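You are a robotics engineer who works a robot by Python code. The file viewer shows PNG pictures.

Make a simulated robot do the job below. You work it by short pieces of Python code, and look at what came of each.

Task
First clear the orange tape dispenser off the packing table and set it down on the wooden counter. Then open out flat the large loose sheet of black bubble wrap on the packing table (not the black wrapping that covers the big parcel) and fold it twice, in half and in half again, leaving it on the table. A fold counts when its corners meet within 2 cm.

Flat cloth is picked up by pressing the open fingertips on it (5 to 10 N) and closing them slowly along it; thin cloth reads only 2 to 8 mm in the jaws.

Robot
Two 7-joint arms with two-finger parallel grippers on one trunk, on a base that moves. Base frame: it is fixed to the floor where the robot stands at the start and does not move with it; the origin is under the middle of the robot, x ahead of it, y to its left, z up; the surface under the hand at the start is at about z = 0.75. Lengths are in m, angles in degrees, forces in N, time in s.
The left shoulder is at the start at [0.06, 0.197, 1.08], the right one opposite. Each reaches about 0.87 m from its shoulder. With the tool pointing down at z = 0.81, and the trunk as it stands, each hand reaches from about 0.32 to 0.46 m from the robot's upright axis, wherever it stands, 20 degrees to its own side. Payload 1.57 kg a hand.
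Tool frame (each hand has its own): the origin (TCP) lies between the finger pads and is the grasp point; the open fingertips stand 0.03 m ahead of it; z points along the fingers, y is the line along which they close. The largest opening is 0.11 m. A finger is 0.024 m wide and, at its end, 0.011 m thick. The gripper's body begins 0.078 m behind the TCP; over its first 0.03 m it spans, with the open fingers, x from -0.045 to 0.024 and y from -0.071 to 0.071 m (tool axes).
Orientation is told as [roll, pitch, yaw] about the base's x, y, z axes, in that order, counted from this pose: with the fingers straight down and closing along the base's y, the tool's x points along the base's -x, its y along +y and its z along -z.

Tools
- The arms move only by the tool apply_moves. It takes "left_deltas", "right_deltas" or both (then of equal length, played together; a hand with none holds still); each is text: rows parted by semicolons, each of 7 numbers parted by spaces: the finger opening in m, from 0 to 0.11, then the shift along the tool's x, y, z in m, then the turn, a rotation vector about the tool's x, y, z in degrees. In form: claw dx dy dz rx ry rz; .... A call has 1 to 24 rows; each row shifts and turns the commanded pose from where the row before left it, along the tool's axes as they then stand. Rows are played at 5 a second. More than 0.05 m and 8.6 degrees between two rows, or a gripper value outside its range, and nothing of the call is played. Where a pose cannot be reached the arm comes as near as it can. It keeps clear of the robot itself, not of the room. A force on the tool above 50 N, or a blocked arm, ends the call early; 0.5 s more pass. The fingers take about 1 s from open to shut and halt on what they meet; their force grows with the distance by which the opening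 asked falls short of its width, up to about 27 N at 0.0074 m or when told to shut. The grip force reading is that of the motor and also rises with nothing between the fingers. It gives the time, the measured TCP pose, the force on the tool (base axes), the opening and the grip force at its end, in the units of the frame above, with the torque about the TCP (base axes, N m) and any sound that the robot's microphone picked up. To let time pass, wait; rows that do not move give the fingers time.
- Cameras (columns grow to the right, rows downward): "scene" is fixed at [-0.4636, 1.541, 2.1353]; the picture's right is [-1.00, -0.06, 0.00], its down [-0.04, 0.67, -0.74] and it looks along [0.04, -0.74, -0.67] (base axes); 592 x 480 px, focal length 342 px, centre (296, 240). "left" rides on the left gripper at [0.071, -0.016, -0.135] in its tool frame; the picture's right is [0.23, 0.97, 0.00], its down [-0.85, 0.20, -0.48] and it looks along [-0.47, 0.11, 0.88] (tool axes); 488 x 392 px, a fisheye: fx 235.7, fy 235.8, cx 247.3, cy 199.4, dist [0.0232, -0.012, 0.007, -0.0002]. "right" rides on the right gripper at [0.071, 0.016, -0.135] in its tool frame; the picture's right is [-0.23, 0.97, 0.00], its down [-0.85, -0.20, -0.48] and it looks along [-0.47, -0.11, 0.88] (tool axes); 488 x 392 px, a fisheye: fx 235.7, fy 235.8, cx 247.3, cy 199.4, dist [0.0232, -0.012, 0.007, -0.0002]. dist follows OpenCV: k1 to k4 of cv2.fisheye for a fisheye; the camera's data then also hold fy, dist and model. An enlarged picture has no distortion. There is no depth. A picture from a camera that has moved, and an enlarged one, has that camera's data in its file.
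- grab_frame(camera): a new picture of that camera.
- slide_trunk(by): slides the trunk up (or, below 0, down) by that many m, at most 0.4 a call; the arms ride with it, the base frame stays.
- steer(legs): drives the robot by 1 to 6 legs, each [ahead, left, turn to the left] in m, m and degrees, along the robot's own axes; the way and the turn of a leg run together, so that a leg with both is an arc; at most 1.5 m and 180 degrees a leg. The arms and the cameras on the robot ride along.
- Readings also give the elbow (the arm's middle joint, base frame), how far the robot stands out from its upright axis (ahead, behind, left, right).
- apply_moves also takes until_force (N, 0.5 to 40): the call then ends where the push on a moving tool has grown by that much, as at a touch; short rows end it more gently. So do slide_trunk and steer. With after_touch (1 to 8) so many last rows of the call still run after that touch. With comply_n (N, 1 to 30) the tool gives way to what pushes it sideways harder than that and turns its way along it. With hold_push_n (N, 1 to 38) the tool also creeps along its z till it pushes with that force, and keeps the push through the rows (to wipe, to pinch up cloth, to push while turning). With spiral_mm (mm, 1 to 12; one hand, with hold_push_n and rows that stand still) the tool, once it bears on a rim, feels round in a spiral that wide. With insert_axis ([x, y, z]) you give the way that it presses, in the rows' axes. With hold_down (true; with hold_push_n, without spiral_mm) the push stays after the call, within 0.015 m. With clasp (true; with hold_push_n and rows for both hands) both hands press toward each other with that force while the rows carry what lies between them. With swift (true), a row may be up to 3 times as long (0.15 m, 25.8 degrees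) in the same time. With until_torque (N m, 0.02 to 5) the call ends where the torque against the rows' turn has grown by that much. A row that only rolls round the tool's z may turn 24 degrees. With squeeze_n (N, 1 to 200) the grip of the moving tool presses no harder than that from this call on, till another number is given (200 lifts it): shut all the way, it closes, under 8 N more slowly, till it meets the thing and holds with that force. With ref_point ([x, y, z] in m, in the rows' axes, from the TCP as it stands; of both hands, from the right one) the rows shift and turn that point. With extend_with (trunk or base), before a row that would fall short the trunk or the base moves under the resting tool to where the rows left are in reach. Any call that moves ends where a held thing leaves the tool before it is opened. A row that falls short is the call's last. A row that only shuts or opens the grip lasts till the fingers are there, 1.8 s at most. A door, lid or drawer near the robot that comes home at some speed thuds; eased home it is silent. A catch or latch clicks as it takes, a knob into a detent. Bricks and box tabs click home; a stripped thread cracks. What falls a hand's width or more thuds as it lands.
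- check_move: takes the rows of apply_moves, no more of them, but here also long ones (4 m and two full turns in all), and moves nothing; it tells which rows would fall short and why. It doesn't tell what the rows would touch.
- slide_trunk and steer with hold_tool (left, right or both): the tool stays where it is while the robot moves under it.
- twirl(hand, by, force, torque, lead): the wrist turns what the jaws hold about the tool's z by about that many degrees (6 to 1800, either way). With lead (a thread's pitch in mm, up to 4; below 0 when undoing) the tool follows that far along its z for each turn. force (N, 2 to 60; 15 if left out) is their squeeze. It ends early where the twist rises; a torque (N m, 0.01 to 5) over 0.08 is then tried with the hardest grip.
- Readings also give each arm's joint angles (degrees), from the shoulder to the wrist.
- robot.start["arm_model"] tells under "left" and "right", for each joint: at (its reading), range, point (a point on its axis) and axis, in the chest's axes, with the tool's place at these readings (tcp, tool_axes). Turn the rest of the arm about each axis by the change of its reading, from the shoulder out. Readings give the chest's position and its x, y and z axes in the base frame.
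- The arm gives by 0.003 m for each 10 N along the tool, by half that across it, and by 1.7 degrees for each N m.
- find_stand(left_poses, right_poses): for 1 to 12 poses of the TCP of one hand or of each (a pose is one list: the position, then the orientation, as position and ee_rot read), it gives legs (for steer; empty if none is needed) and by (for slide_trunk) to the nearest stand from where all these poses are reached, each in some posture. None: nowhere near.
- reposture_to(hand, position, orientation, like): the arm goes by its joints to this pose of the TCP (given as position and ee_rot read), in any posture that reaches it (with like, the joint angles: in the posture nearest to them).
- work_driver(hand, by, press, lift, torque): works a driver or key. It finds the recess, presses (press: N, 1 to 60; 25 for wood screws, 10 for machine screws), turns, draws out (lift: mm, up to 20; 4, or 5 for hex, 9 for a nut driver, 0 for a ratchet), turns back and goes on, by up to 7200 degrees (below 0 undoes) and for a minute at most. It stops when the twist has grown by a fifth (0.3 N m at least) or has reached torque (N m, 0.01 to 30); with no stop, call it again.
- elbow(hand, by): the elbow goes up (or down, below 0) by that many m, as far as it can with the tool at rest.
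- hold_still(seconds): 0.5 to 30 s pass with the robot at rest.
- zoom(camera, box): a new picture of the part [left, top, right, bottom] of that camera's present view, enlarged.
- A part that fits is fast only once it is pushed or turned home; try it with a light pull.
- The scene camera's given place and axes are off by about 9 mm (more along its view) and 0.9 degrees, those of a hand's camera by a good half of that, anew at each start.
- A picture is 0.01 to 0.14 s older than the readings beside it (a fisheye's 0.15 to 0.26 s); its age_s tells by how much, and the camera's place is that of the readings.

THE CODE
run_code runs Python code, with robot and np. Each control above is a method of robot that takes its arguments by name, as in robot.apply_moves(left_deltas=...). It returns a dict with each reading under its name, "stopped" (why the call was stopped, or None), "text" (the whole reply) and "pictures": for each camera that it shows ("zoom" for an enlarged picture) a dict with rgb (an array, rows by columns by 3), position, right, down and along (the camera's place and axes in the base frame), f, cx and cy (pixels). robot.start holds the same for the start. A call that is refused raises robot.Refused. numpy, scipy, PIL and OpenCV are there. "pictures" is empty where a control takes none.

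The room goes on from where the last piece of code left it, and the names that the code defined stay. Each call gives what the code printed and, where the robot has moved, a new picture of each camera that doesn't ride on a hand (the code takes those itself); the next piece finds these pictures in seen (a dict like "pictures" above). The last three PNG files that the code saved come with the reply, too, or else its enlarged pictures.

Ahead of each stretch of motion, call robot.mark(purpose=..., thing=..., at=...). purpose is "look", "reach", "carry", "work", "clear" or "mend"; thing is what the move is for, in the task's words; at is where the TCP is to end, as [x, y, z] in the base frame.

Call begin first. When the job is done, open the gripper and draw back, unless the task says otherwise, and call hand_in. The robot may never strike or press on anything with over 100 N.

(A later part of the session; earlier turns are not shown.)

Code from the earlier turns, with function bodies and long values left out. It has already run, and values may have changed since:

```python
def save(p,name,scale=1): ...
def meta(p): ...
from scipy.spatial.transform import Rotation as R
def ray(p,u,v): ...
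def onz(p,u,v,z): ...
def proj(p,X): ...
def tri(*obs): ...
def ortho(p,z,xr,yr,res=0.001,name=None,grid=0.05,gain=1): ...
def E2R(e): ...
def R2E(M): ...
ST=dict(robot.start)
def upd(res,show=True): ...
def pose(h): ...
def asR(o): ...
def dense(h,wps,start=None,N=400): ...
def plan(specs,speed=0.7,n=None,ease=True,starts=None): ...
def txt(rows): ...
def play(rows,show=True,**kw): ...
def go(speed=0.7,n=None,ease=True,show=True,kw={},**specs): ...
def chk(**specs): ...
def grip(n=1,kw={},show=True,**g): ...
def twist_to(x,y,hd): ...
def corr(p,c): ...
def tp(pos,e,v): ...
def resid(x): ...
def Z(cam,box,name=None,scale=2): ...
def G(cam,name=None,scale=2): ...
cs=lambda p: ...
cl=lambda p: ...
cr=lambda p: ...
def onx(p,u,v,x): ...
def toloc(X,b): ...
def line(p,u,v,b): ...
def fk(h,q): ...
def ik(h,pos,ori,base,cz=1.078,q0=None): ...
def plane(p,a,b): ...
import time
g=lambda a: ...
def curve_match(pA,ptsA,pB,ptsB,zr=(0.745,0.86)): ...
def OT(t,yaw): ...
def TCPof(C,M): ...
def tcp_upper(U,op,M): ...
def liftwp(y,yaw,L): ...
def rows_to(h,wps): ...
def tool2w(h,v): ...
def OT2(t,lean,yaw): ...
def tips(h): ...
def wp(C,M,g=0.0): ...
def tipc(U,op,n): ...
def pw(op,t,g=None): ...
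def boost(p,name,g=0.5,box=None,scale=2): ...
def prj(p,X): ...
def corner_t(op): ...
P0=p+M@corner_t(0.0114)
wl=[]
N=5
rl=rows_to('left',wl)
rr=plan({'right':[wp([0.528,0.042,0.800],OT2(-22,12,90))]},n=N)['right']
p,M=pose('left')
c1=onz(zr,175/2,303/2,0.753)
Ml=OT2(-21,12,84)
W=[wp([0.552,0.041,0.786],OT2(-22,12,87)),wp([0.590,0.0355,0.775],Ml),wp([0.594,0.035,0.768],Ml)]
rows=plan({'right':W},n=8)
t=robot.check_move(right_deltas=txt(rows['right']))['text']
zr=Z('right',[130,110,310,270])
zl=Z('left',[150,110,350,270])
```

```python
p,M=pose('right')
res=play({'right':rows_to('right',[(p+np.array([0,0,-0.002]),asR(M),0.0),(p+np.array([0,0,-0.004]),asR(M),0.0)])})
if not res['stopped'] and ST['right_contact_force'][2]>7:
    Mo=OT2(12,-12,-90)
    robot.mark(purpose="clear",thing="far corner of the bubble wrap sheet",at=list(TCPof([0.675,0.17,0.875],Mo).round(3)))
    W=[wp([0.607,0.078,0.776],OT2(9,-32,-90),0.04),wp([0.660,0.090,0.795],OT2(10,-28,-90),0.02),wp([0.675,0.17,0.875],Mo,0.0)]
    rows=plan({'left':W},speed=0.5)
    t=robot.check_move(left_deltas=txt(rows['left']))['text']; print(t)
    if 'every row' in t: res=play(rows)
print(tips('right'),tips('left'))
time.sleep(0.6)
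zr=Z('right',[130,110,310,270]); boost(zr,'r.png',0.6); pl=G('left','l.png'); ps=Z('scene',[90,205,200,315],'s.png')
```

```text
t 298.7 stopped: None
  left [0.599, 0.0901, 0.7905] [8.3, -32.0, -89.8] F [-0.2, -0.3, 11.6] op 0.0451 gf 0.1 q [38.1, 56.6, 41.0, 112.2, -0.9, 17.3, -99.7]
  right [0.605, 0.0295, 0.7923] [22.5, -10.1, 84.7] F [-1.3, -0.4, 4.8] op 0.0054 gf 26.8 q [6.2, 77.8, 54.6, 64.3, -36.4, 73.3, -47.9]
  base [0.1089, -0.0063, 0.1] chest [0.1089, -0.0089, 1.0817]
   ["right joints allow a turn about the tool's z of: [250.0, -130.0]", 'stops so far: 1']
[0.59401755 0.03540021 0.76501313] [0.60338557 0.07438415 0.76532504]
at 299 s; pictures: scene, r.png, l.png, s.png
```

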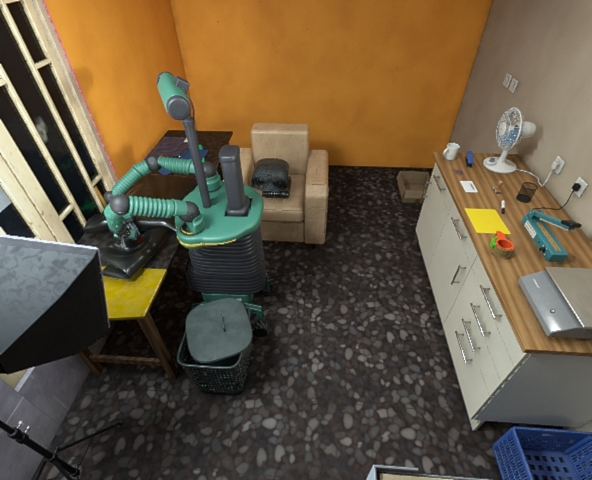

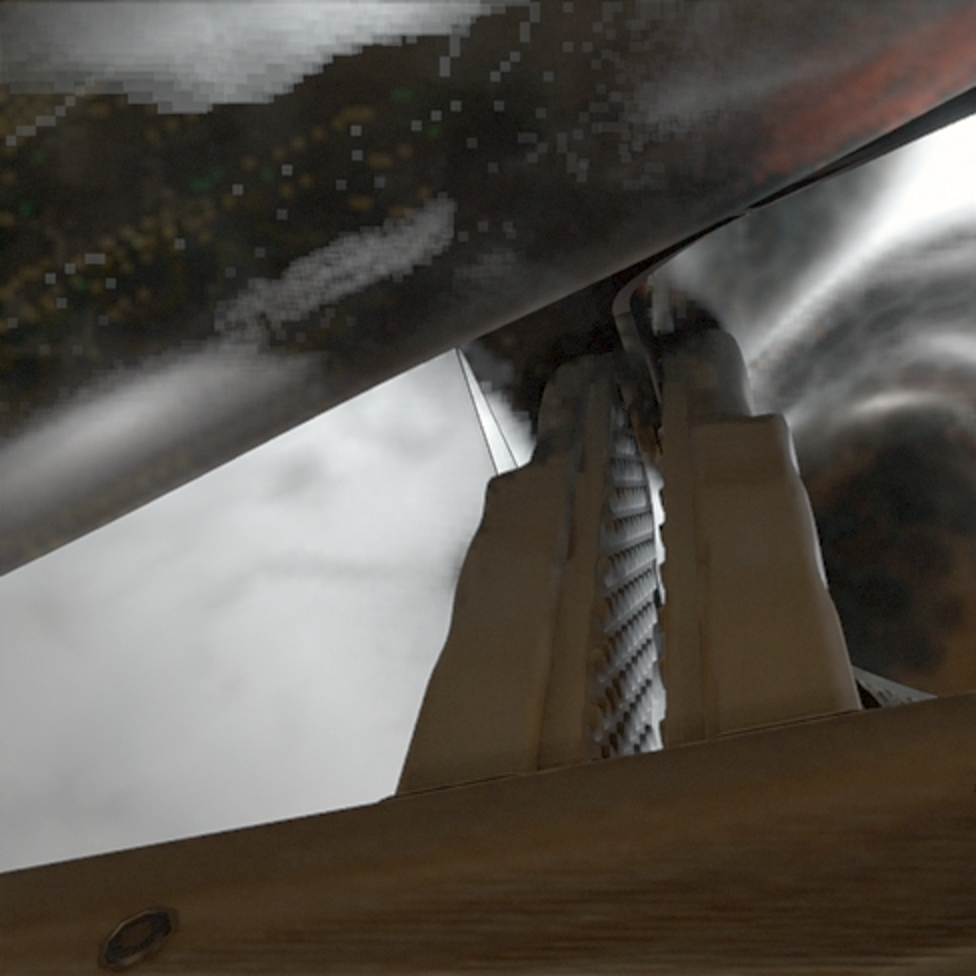

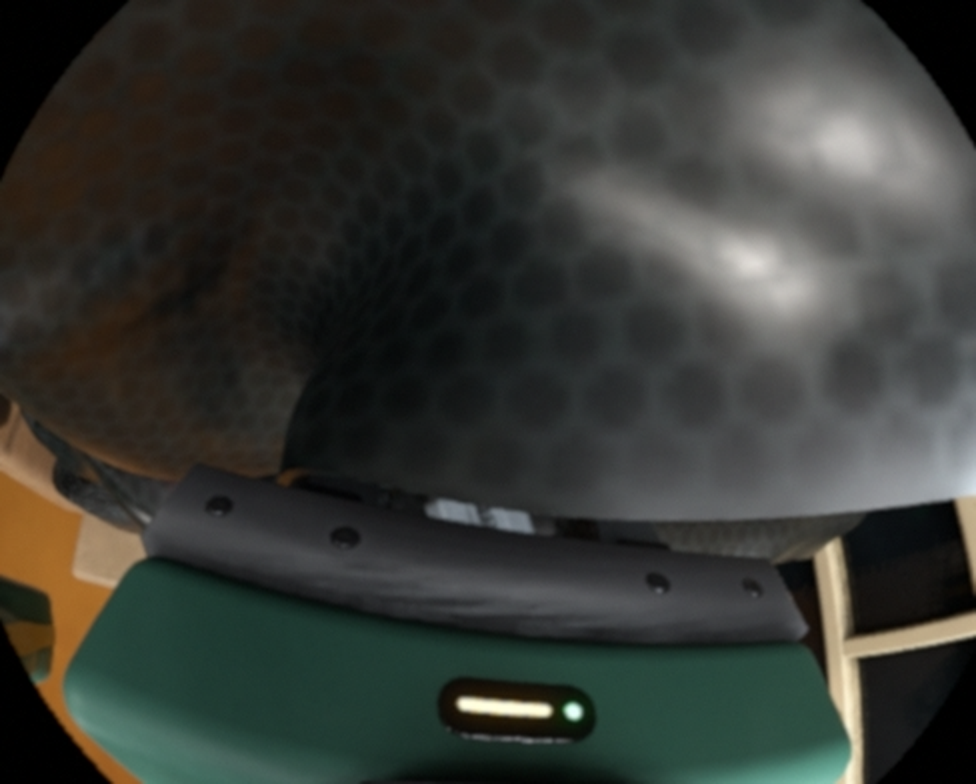

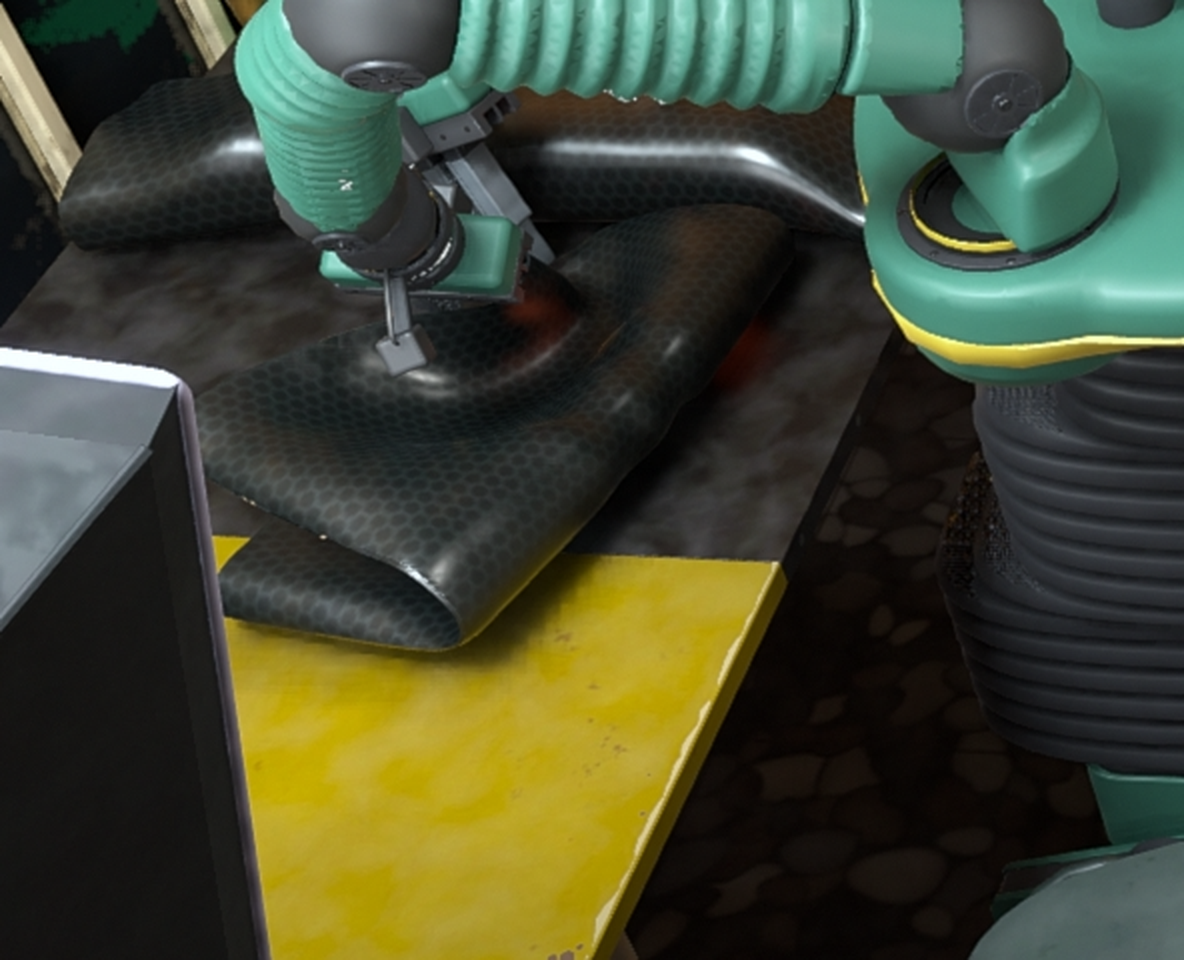

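```python
print('moment before',ST['right_moment'])
p,M=pose('right')
res=play({'right':rows_to('right',[(p+np.array([0,0,-0.0018]),asR(M),0.0),(p+np.array([0,0,-0.0036]),asR(M),0.0)])})
print('moment',ST['right_moment'])
if not res['stopped'] and ST['right_contact_force'][2]>7 and np.linalg.norm(ST['right_moment'])<0.4:
    Mo=OT2(12,-12,-90)
    robot.mark(purpose="clear",thing="far corner of the bubble wrap sheet",at=list(TCPof([0.675,0.17,0.875],Mo).round(3)))
    W=[wp([0.607,0.078,0.776],OT2(9,-32,-90),0.04),wp([0.660,0.090,0.795],OT2(10,-28,-90),0.02),wp([0.675,0.17,0.875],Mo,0.0)]
    rows=plan({'left':W},speed=0.5)
    t=robot.check_move(left_deltas=txt(rows['left']))['text']; print(t)
    if 'every row' in t: res=play(rows)
print(tips('right'),tips('left'))
time.sleep(0.6)
zr=Z('right',[130,110,310,270]); boost(zr,'r.png',0.6); pl=G('left','l.png'); ps=Z('scene',[90,205,200,315],'s.png')
```

```text
moment before [0.05, 0.13, 0.07]
t 299.5 stopped: None
  left [0.5989, 0.0901, 0.7906] [8.4, -32.1, -89.9] F [-0.1, -0.1, 12.0] op 0.0449 gf 0.1 q [38.1, 56.6, 40.9, 112.2, -0.9, 17.2, -99.7]
  right [0.6057, 0.0297, 0.791] [22.6, -10.1, 84.7] F [-1.3, -0.3, 8.5] op 0.0054 gf 27.3 q [6.0, 78.0, 54.5, 63.9, -36.3, 73.4, -48.1]
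  base [0.1089, -0.0063, 0.1] chest [0.1085, -0.009, 1.0817]
   ["right joints allow a turn about the tool's z of: [250.0, -130.0]", 'stops so far: 1']
moment [0.01, 0.15, 0.06]
every row is in reach
t 301.8 stopped: None
  left [0.6684, 0.1771, 0.9006] [12.5, -12.1, -90.1] F [0.2, 1.1, 1.6] op 0.0001 gf 21.2 q [26.7, 36.3, 28.9, 100.6, -7.0, 34.8, -88.1]
  right [0.6066, 0.0297, 0.7901] [22.6, -10.0, 84.5] F [-0.8, -0.9, 8.0] op 0.0054 gf 26.8 q [6.1, 77.9, 54.5, 64.1, -36.4, 73.2, -47.9]
  base [0.1089, -0.0063, 0.1] chest [0.1092, -0.0086, 1.0814]
   ["left joints allow a turn about the tool's z of: [120.0, -300.0]", 'stops so far: 1']
[0.59558518 0.03559226 0.76282446] [0.67488246 0.17094918 0.87196182]
at 302 s; pictures: scene, r.png, l.png, s.png
```

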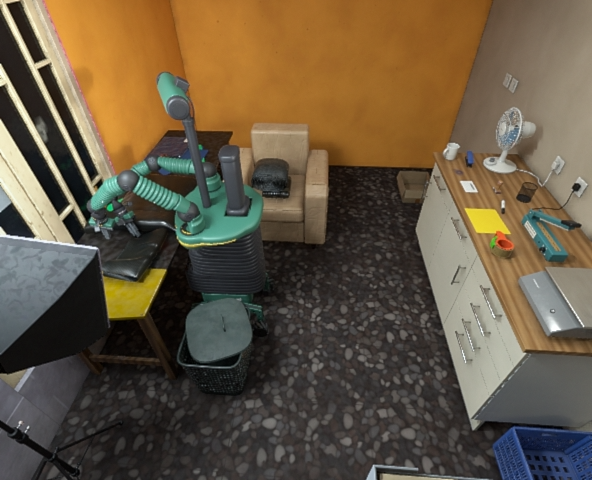

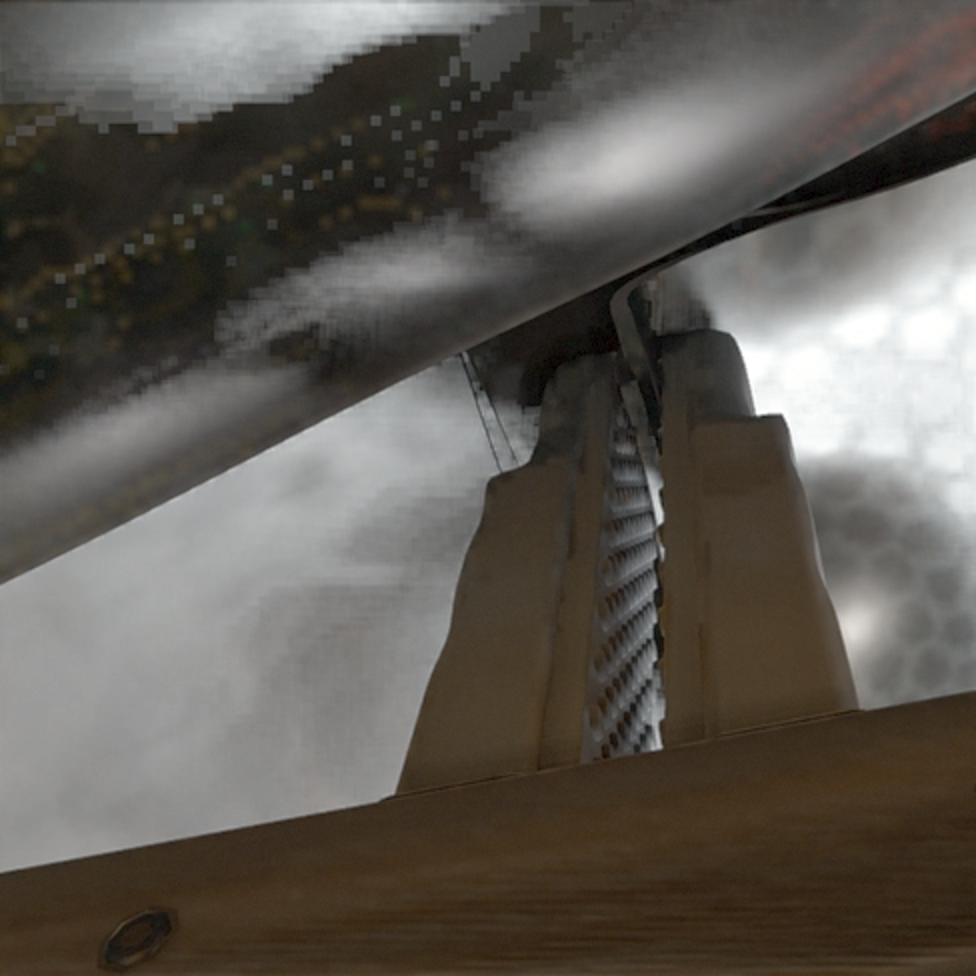

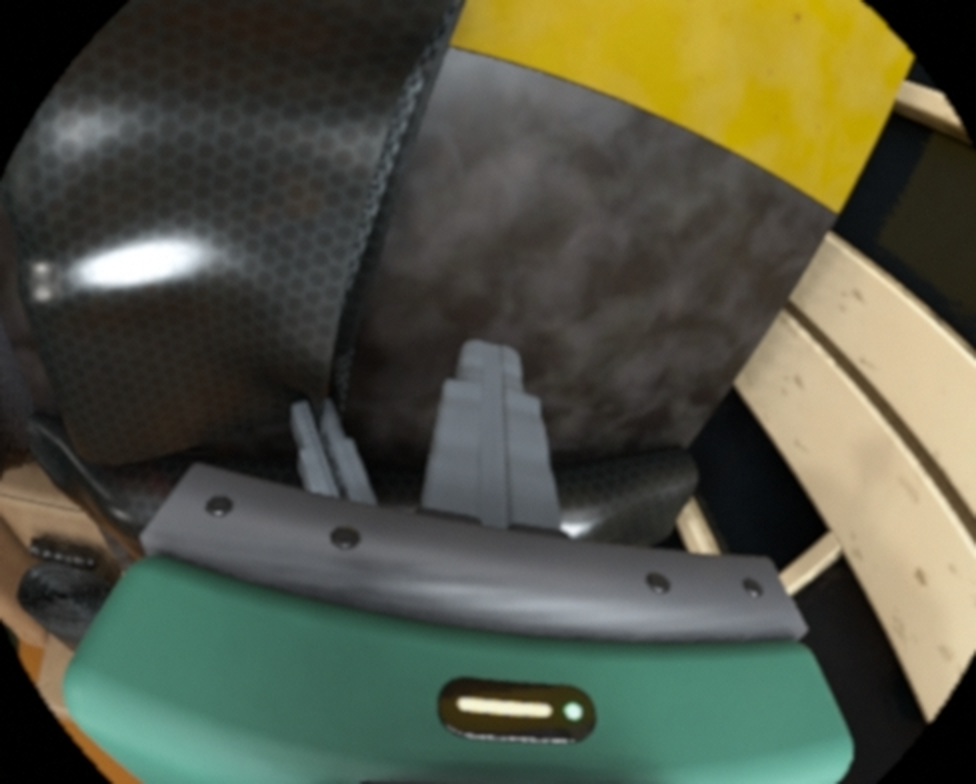

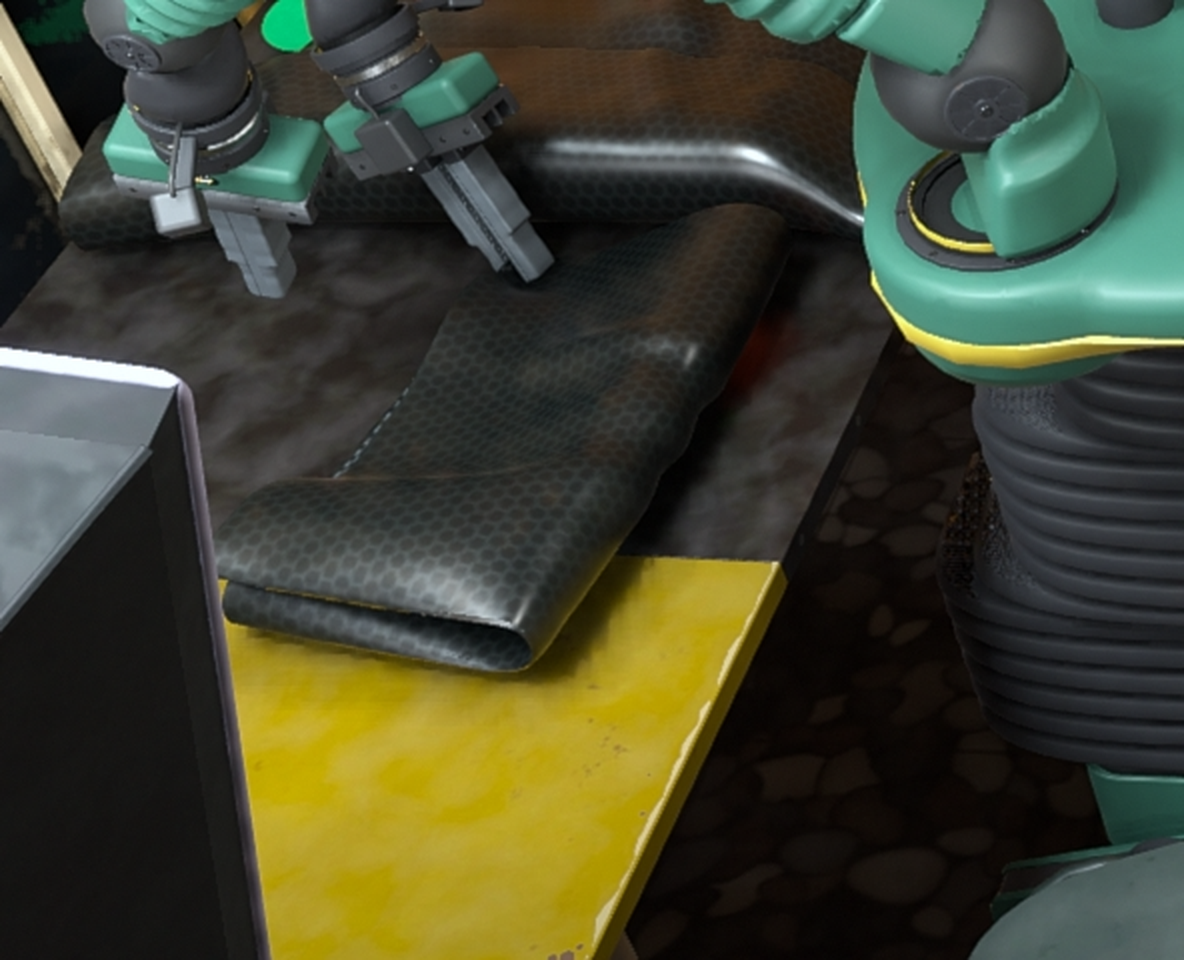

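```python
zl=Z('left',[130,0,260,130]); boost(zl,'l.png',0.6); zl2=Z('left',[120,110,240,230]); boost(zl2,'l2.png',0.6)
zs=Z('scene',[100,240,170,295]); boost(zs,'s.png',0.6)
for nm,(u,v),z in [('hinge foot',(515,670),0.752),('hinge apex',(531,650),0.77),('far tube end',(226,605),0.763),('flap end',(218,578),0.79),('loop right top',(745,206),0.81),('loop right apex',(785,235),0.785)]:
    print(nm,onz(ps,u/2,v/2,z).round(3))
```

```text
hinge foot [0.469 0.385 0.752]
hinge apex [0.453 0.384 0.77 ]
far tube end [0.663 0.35  0.763]
flap end [0.657 0.352 0.79 ]
loop right top [0.439 0.012 0.81 ]
loop right apex [0.417 0.013 0.785]
at 302 s; pictures: l.png, l2.png, s.png
```

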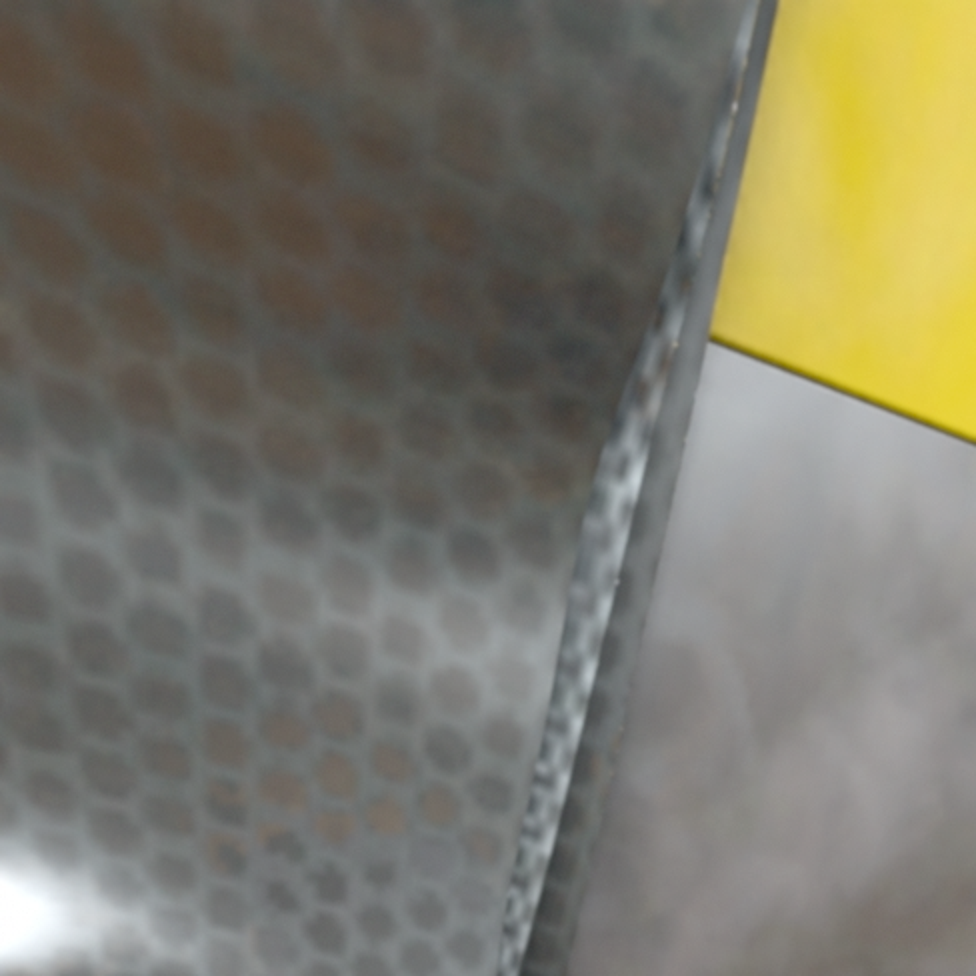

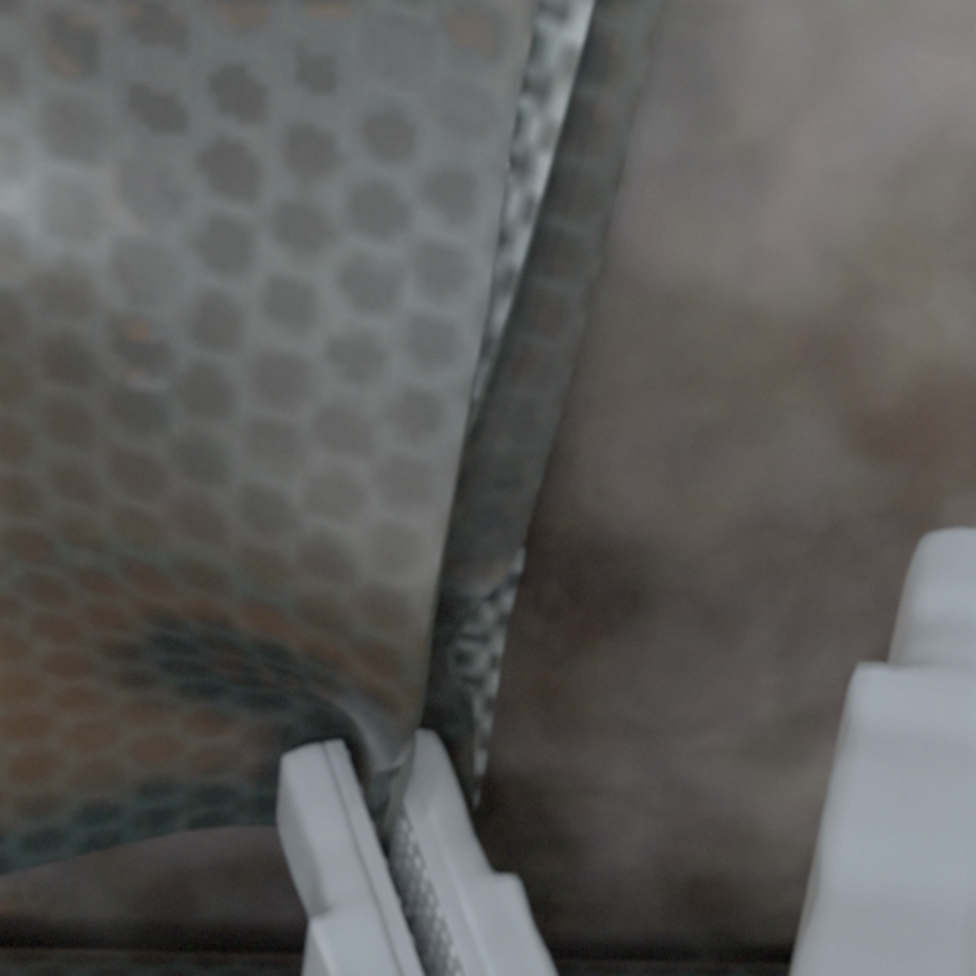

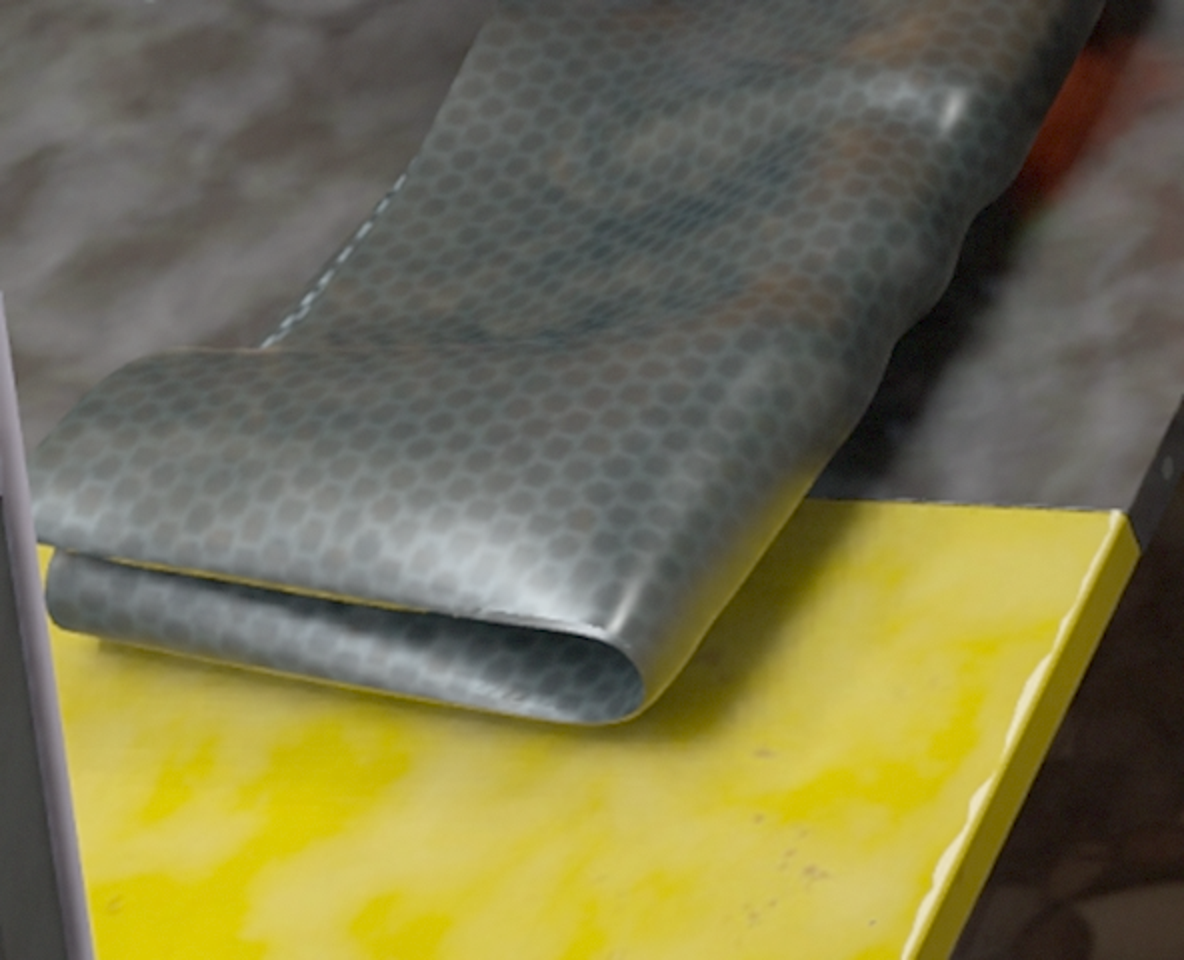

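```python
C0=np.array([0.614,0.0085,0.]); ang=np.radians(8); ea=np.array([np.sin(ang),np.cos(ang),0]); eb=np.array([-np.cos(ang),np.sin(ang),0])
def S(a,b,z): return C0+a*ea+b*eb+np.array([0,0,z])
def OS(t,lean,yaw=-90,rot=-8): return R.from_euler('z',rot,degrees=True).as_matrix()@OT2(t,lean,yaw)
Ms=OS(0,-18)
robot.mark(purpose="work",thing="smooth the folded bubble wrap sheet",at=list(TCPof(S(0.30,0.0675,0.769),Ms).round(3)))
W1=[wp(S(0.115,0.04,0.835),OS(4,-16),0.06),wp(S(0.095,0.0675,0.795),Ms,0.074),wp(S(0.10,0.0675,0.770),Ms,0.074)]
W2=[wp(S(0.30,0.0675,0.7695),Ms,0.074)]
chk(left=W1+W2+[wp(S(0.37,0.0675,0.762),OS(0,0),0.074)])
res=go(speed=0.55,left=W1)
if not res['stopped'] and abs(ST['left_contact_force'][2])<8:
    res=go(n=11,left=W2)
print(tips('left'))
time.sleep(0.6)
pl=G('left','l.png'); ps=Z('scene',[90,205,200,315],'s.png'); zr=Z('right',[130,110,310,270]); boost(zr,'r.png',0.6)
```

```text
every row is in reach
t 303.8 stopped: None
  left [0.562, 0.1261, 0.7969] [-0.1, -17.5, -98.0] F [0.0, -0.6, 0.4] op 0.0739 gf 0.0 q [26.2, 46.3, 30.4, 111.8, -8.7, 30.2, -93.8]
  right [0.6066, 0.0296, 0.7901] [22.6, -10.0, 84.5] F [0.4, -0.5, 6.8] op 0.0054 gf 26.6 q [6.0, 77.9, 54.4, 64.1, -36.4, 73.2, -47.9]
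  base [0.1089, -0.0063, 0.1] chest [0.1092, -0.0087, 1.0814]
   ["left joints allow a turn about the tool's z of: [120.0, -320.0]", 'stops so far: 1']
t 306.5 stopped: None
  left [0.5897, 0.3221, 0.7981] [-0.4, -18.0, -98.0] F [-0.3, -0.5, 1.6] op 0.0739 gf 0.0 q [46.2, 54.3, 28.8, 91.9, -11.2, 48.8, -115.9]
  right [0.6066, 0.0297, 0.7901] [22.6, -9.9, 84.5] F [-1.0, -1.1, 6.7] op 0.0054 gf 26.8 q [6.1, 77.9, 54.4, 64.1, -36.4, 73.2, -47.9]
  base [0.1089, -0.0063, 0.1] chest [0.1106, -0.0079, 1.0807]
   ["left joints allow a turn about the tool's z of: [90.0, -340.0]", 'stops so far: 1']
[0.58820243 0.31294908 0.769569  ]
at 306 s; pictures: scene, l.png, s.png, r.png
```

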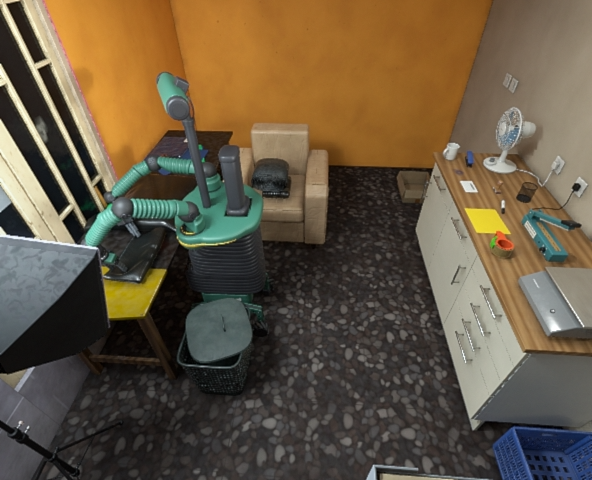

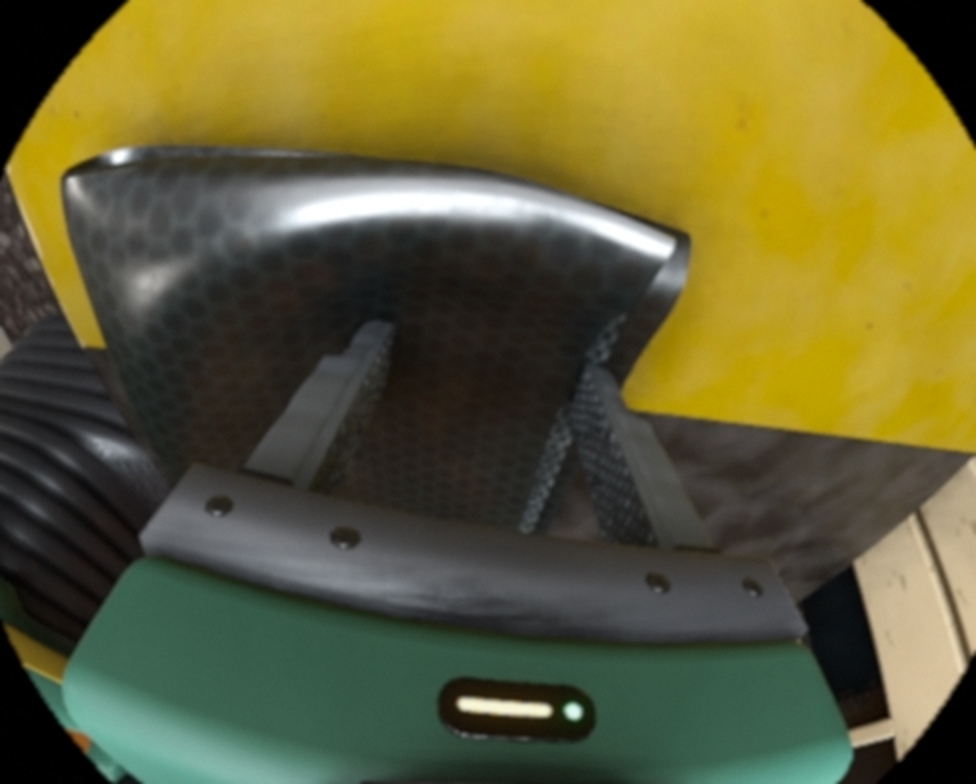

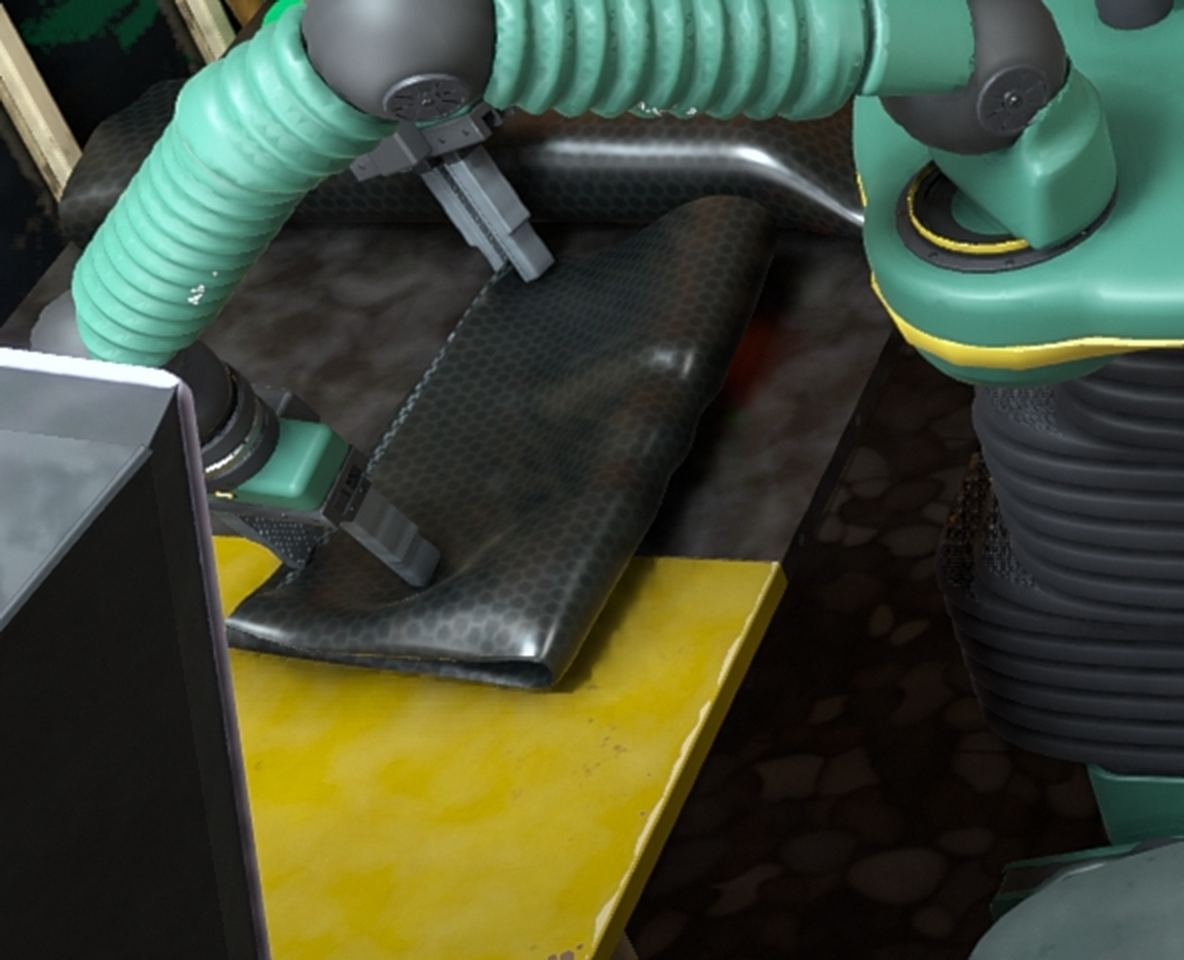

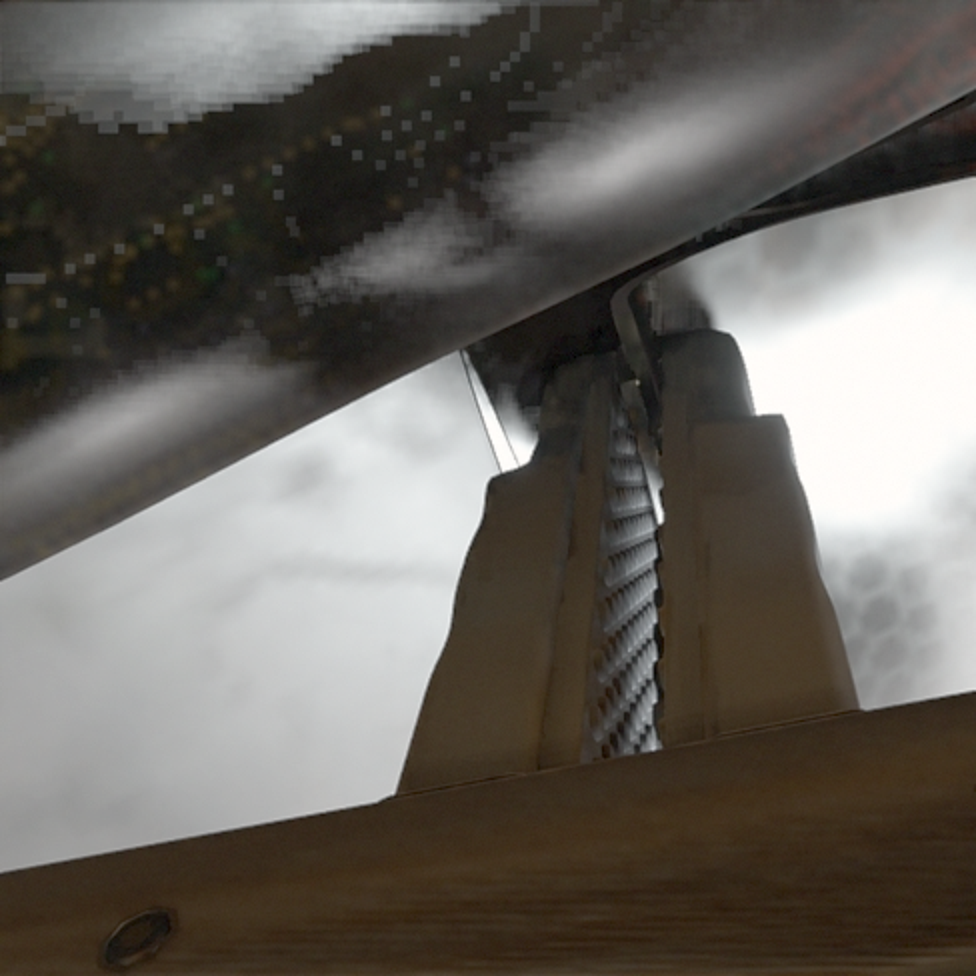

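```python
zl=Z('left',[270,90,370,230]); boost(zl,'l.png',0.6); zl2=Z('left',[20,50,170,200]); boost(zl2,'l2.png',0.6)
print('flap end',tri((pl,678/2,243/2),(ps,226/2,626/2)))
print('hinge top',tri((pl,64/2,180/2),(ps,543/2,657/2)))
for u,v in [(689,240),(600,200),(500,175),(400,161),(300,152),(200,147),(130,147),(64,180)]:
    print((u,v),[onz(pl,u/2,v/2,z).round(3) for z in (0.765,0.785)])
print('L2 edge',onz(pl,623/2,390/2,0.757),onz(pl,570/2,470/2,0.757),onz(pl,545/2,530/2,0.757))
print('L4 edge',onz(pl,585/2,355/2,0.766),onz(pl,520/2,525/2,0.766))
```

```text
flap end (array([0.6397, 0.3837, 0.7824]), [0.0005, 0.0005])
hinge top (array([0.4352, 0.4006, 0.7829]), [0.0007, 0.0007])
(689, 240) [array([0.65 , 0.378, 0.765]), array([0.642, 0.387, 0.785])]
(600, 200) [array([0.619, 0.386, 0.765]), array([0.615, 0.394, 0.785])]
(500, 175) [array([0.588, 0.39 , 0.765]), array([0.589, 0.397, 0.785])]
(400, 161) [array([0.558, 0.393, 0.765]), array([0.563, 0.399, 0.785])]
(300, 152) [array([0.526, 0.396, 0.765]), array([0.536, 0.402, 0.785])]
(200, 147) [array([0.488, 0.4  , 0.765]), array([0.503, 0.405, 0.785])]
(130, 147) [array([0.456, 0.404, 0.765]), array([0.476, 0.409, 0.785])]
(64, 180) [array([0.412, 0.396, 0.765]), array([0.439, 0.402, 0.785])]
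L2 edge [0.6489719  0.30096094 0.757     ] [0.63769484 0.23971341 0.757     ] [0.63558383 0.17249431 0.757     ]
L4 edge [0.62601373 0.32532312 0.766     ] [0.61734414 0.19259699 0.766     ]
at 306 s; pictures: l.png, l2.png
```

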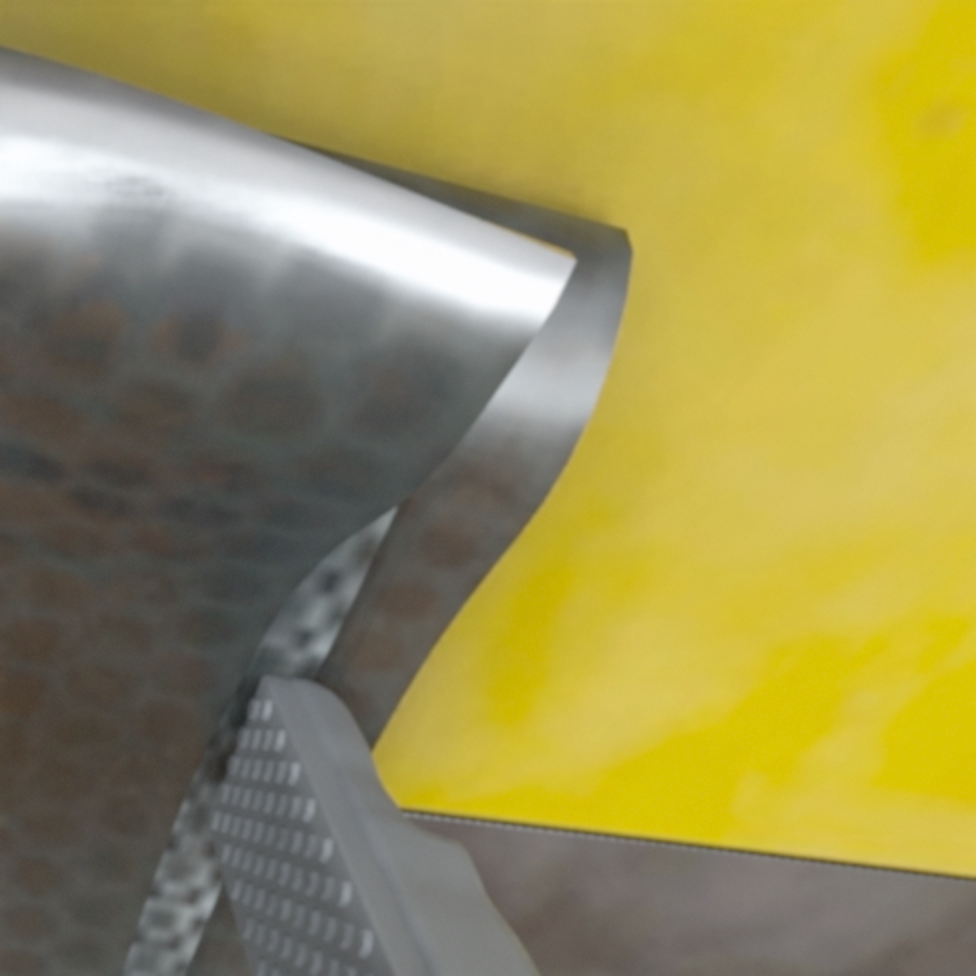

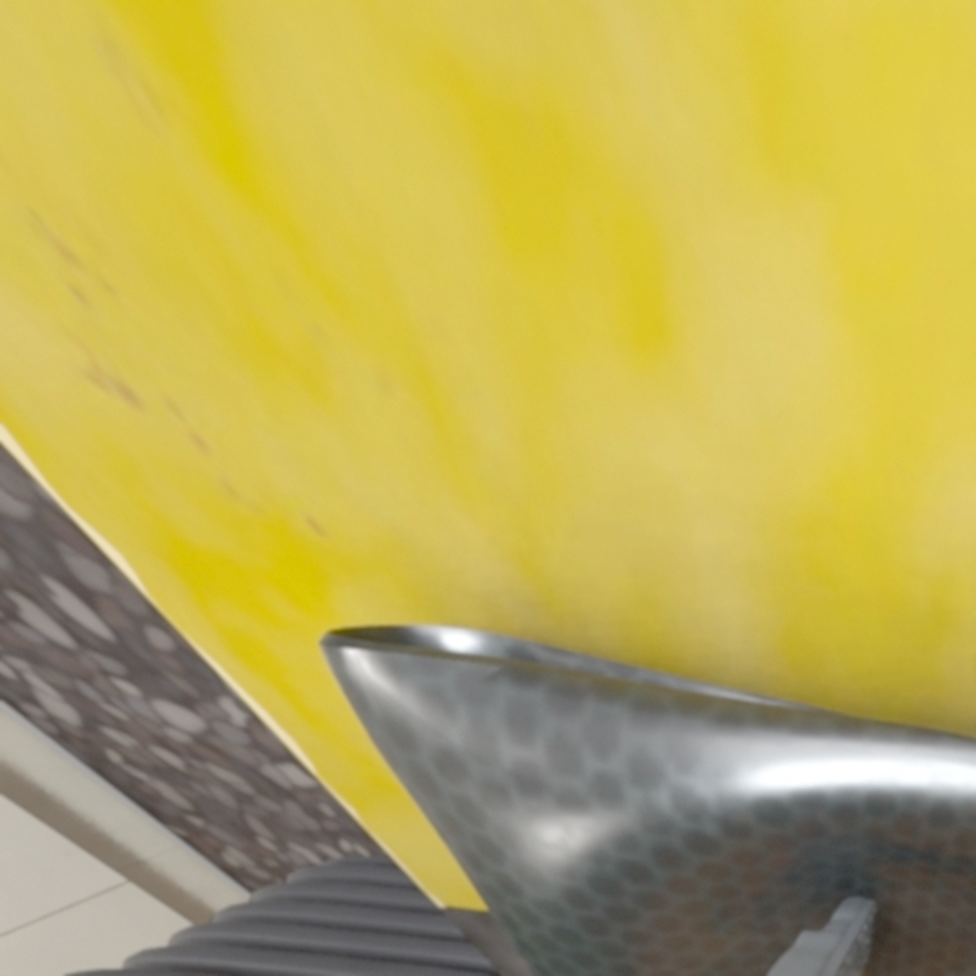

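```python
Mp=OS(0,0,rot=-6.5)
robot.mark(purpose="work",thing="crease the first fold of the bubble wrap sheet",at=list(TCPof([0.586,0.378,0.761],Mp).round(3)))
pr_,Mr_=pose('right')
rl=plan({'left':[wp([0.586,0.352,0.7695],OS(0,-9,rot=-7),0.074),wp([0.586,0.377,0.7675],Mp,0.074)]},n=5)['left']
rr=np.zeros((5,7)); rr[:,1:4]=asR(Mr_).T@np.array([0,0,-0.002])/5
res=play({'left':rl,'right':rr})
if not res['stopped']:
    p,M=pose('left')
    res=play({'left':rows_to('left',[(p+np.array([0,0,-d]),asR(M),0.074) for d in (0.004,0.008,0.011)])})
print(tips('left'),ST['left_moment'])
time.sleep(0.5)
pl=G('left','l.png'); ps=Z('scene',[90,205,200,315],'s.png')
```

```text
t 308.0 stopped: None
  left [0.5867, 0.3783, 0.7971] [0.3, -0.3, -96.2] F [0.1, -0.1, 0.2] op 0.0739 gf 0.0 q [37.9, 47.4, 17.7, 98.4, -21.2, 37.2, -105.0]
  right [0.6063, 0.0296, 0.7897] [22.4, -9.9, 84.6] F [-0.1, -0.1, 11.5] op 0.0054 gf 26.8 q [6.2, 77.8, 54.4, 64.4, -36.4, 72.9, -47.8]
  base [0.1089, -0.0063, 0.1] chest [0.1104, -0.0078, 1.0807]
   ["left joints allow a turn about the tool's z of: [90.0, -340.0]", "right joints allow a turn about the tool's z of: [250.0, -130.0]", 'stops so far: 1']
t 308.8 stopped: None
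  left [0.5857, 0.379, 0.7913] [-0.1, -0.1, -96.3] F [-1.3, 0.2, 11.2] op 0.074 gf 0.7 q [37.5, 48.6, 17.2, 97.7, -21.5, 37.1, -104.7]
  right [0.6056, 0.0295, 0.7894] [22.4, -10.0, 84.6] F [1.7, 0.3, 10.9] op 0.0054 gf 26.8 q [6.2, 77.9, 54.4, 64.4, -36.4, 72.8, -47.9]
  base [0.1089, -0.0063, 0.1] chest [0.1091, -0.0091, 1.0821]
   ["left joints allow a turn about the tool's z of: [90.0, -340.0]", 'stops so far: 1']
[0.58564221 0.3789537  0.76130009] [-0.05, 0.5, -0.01]
at 309 s; pictures: scene, l.png, s.png
```

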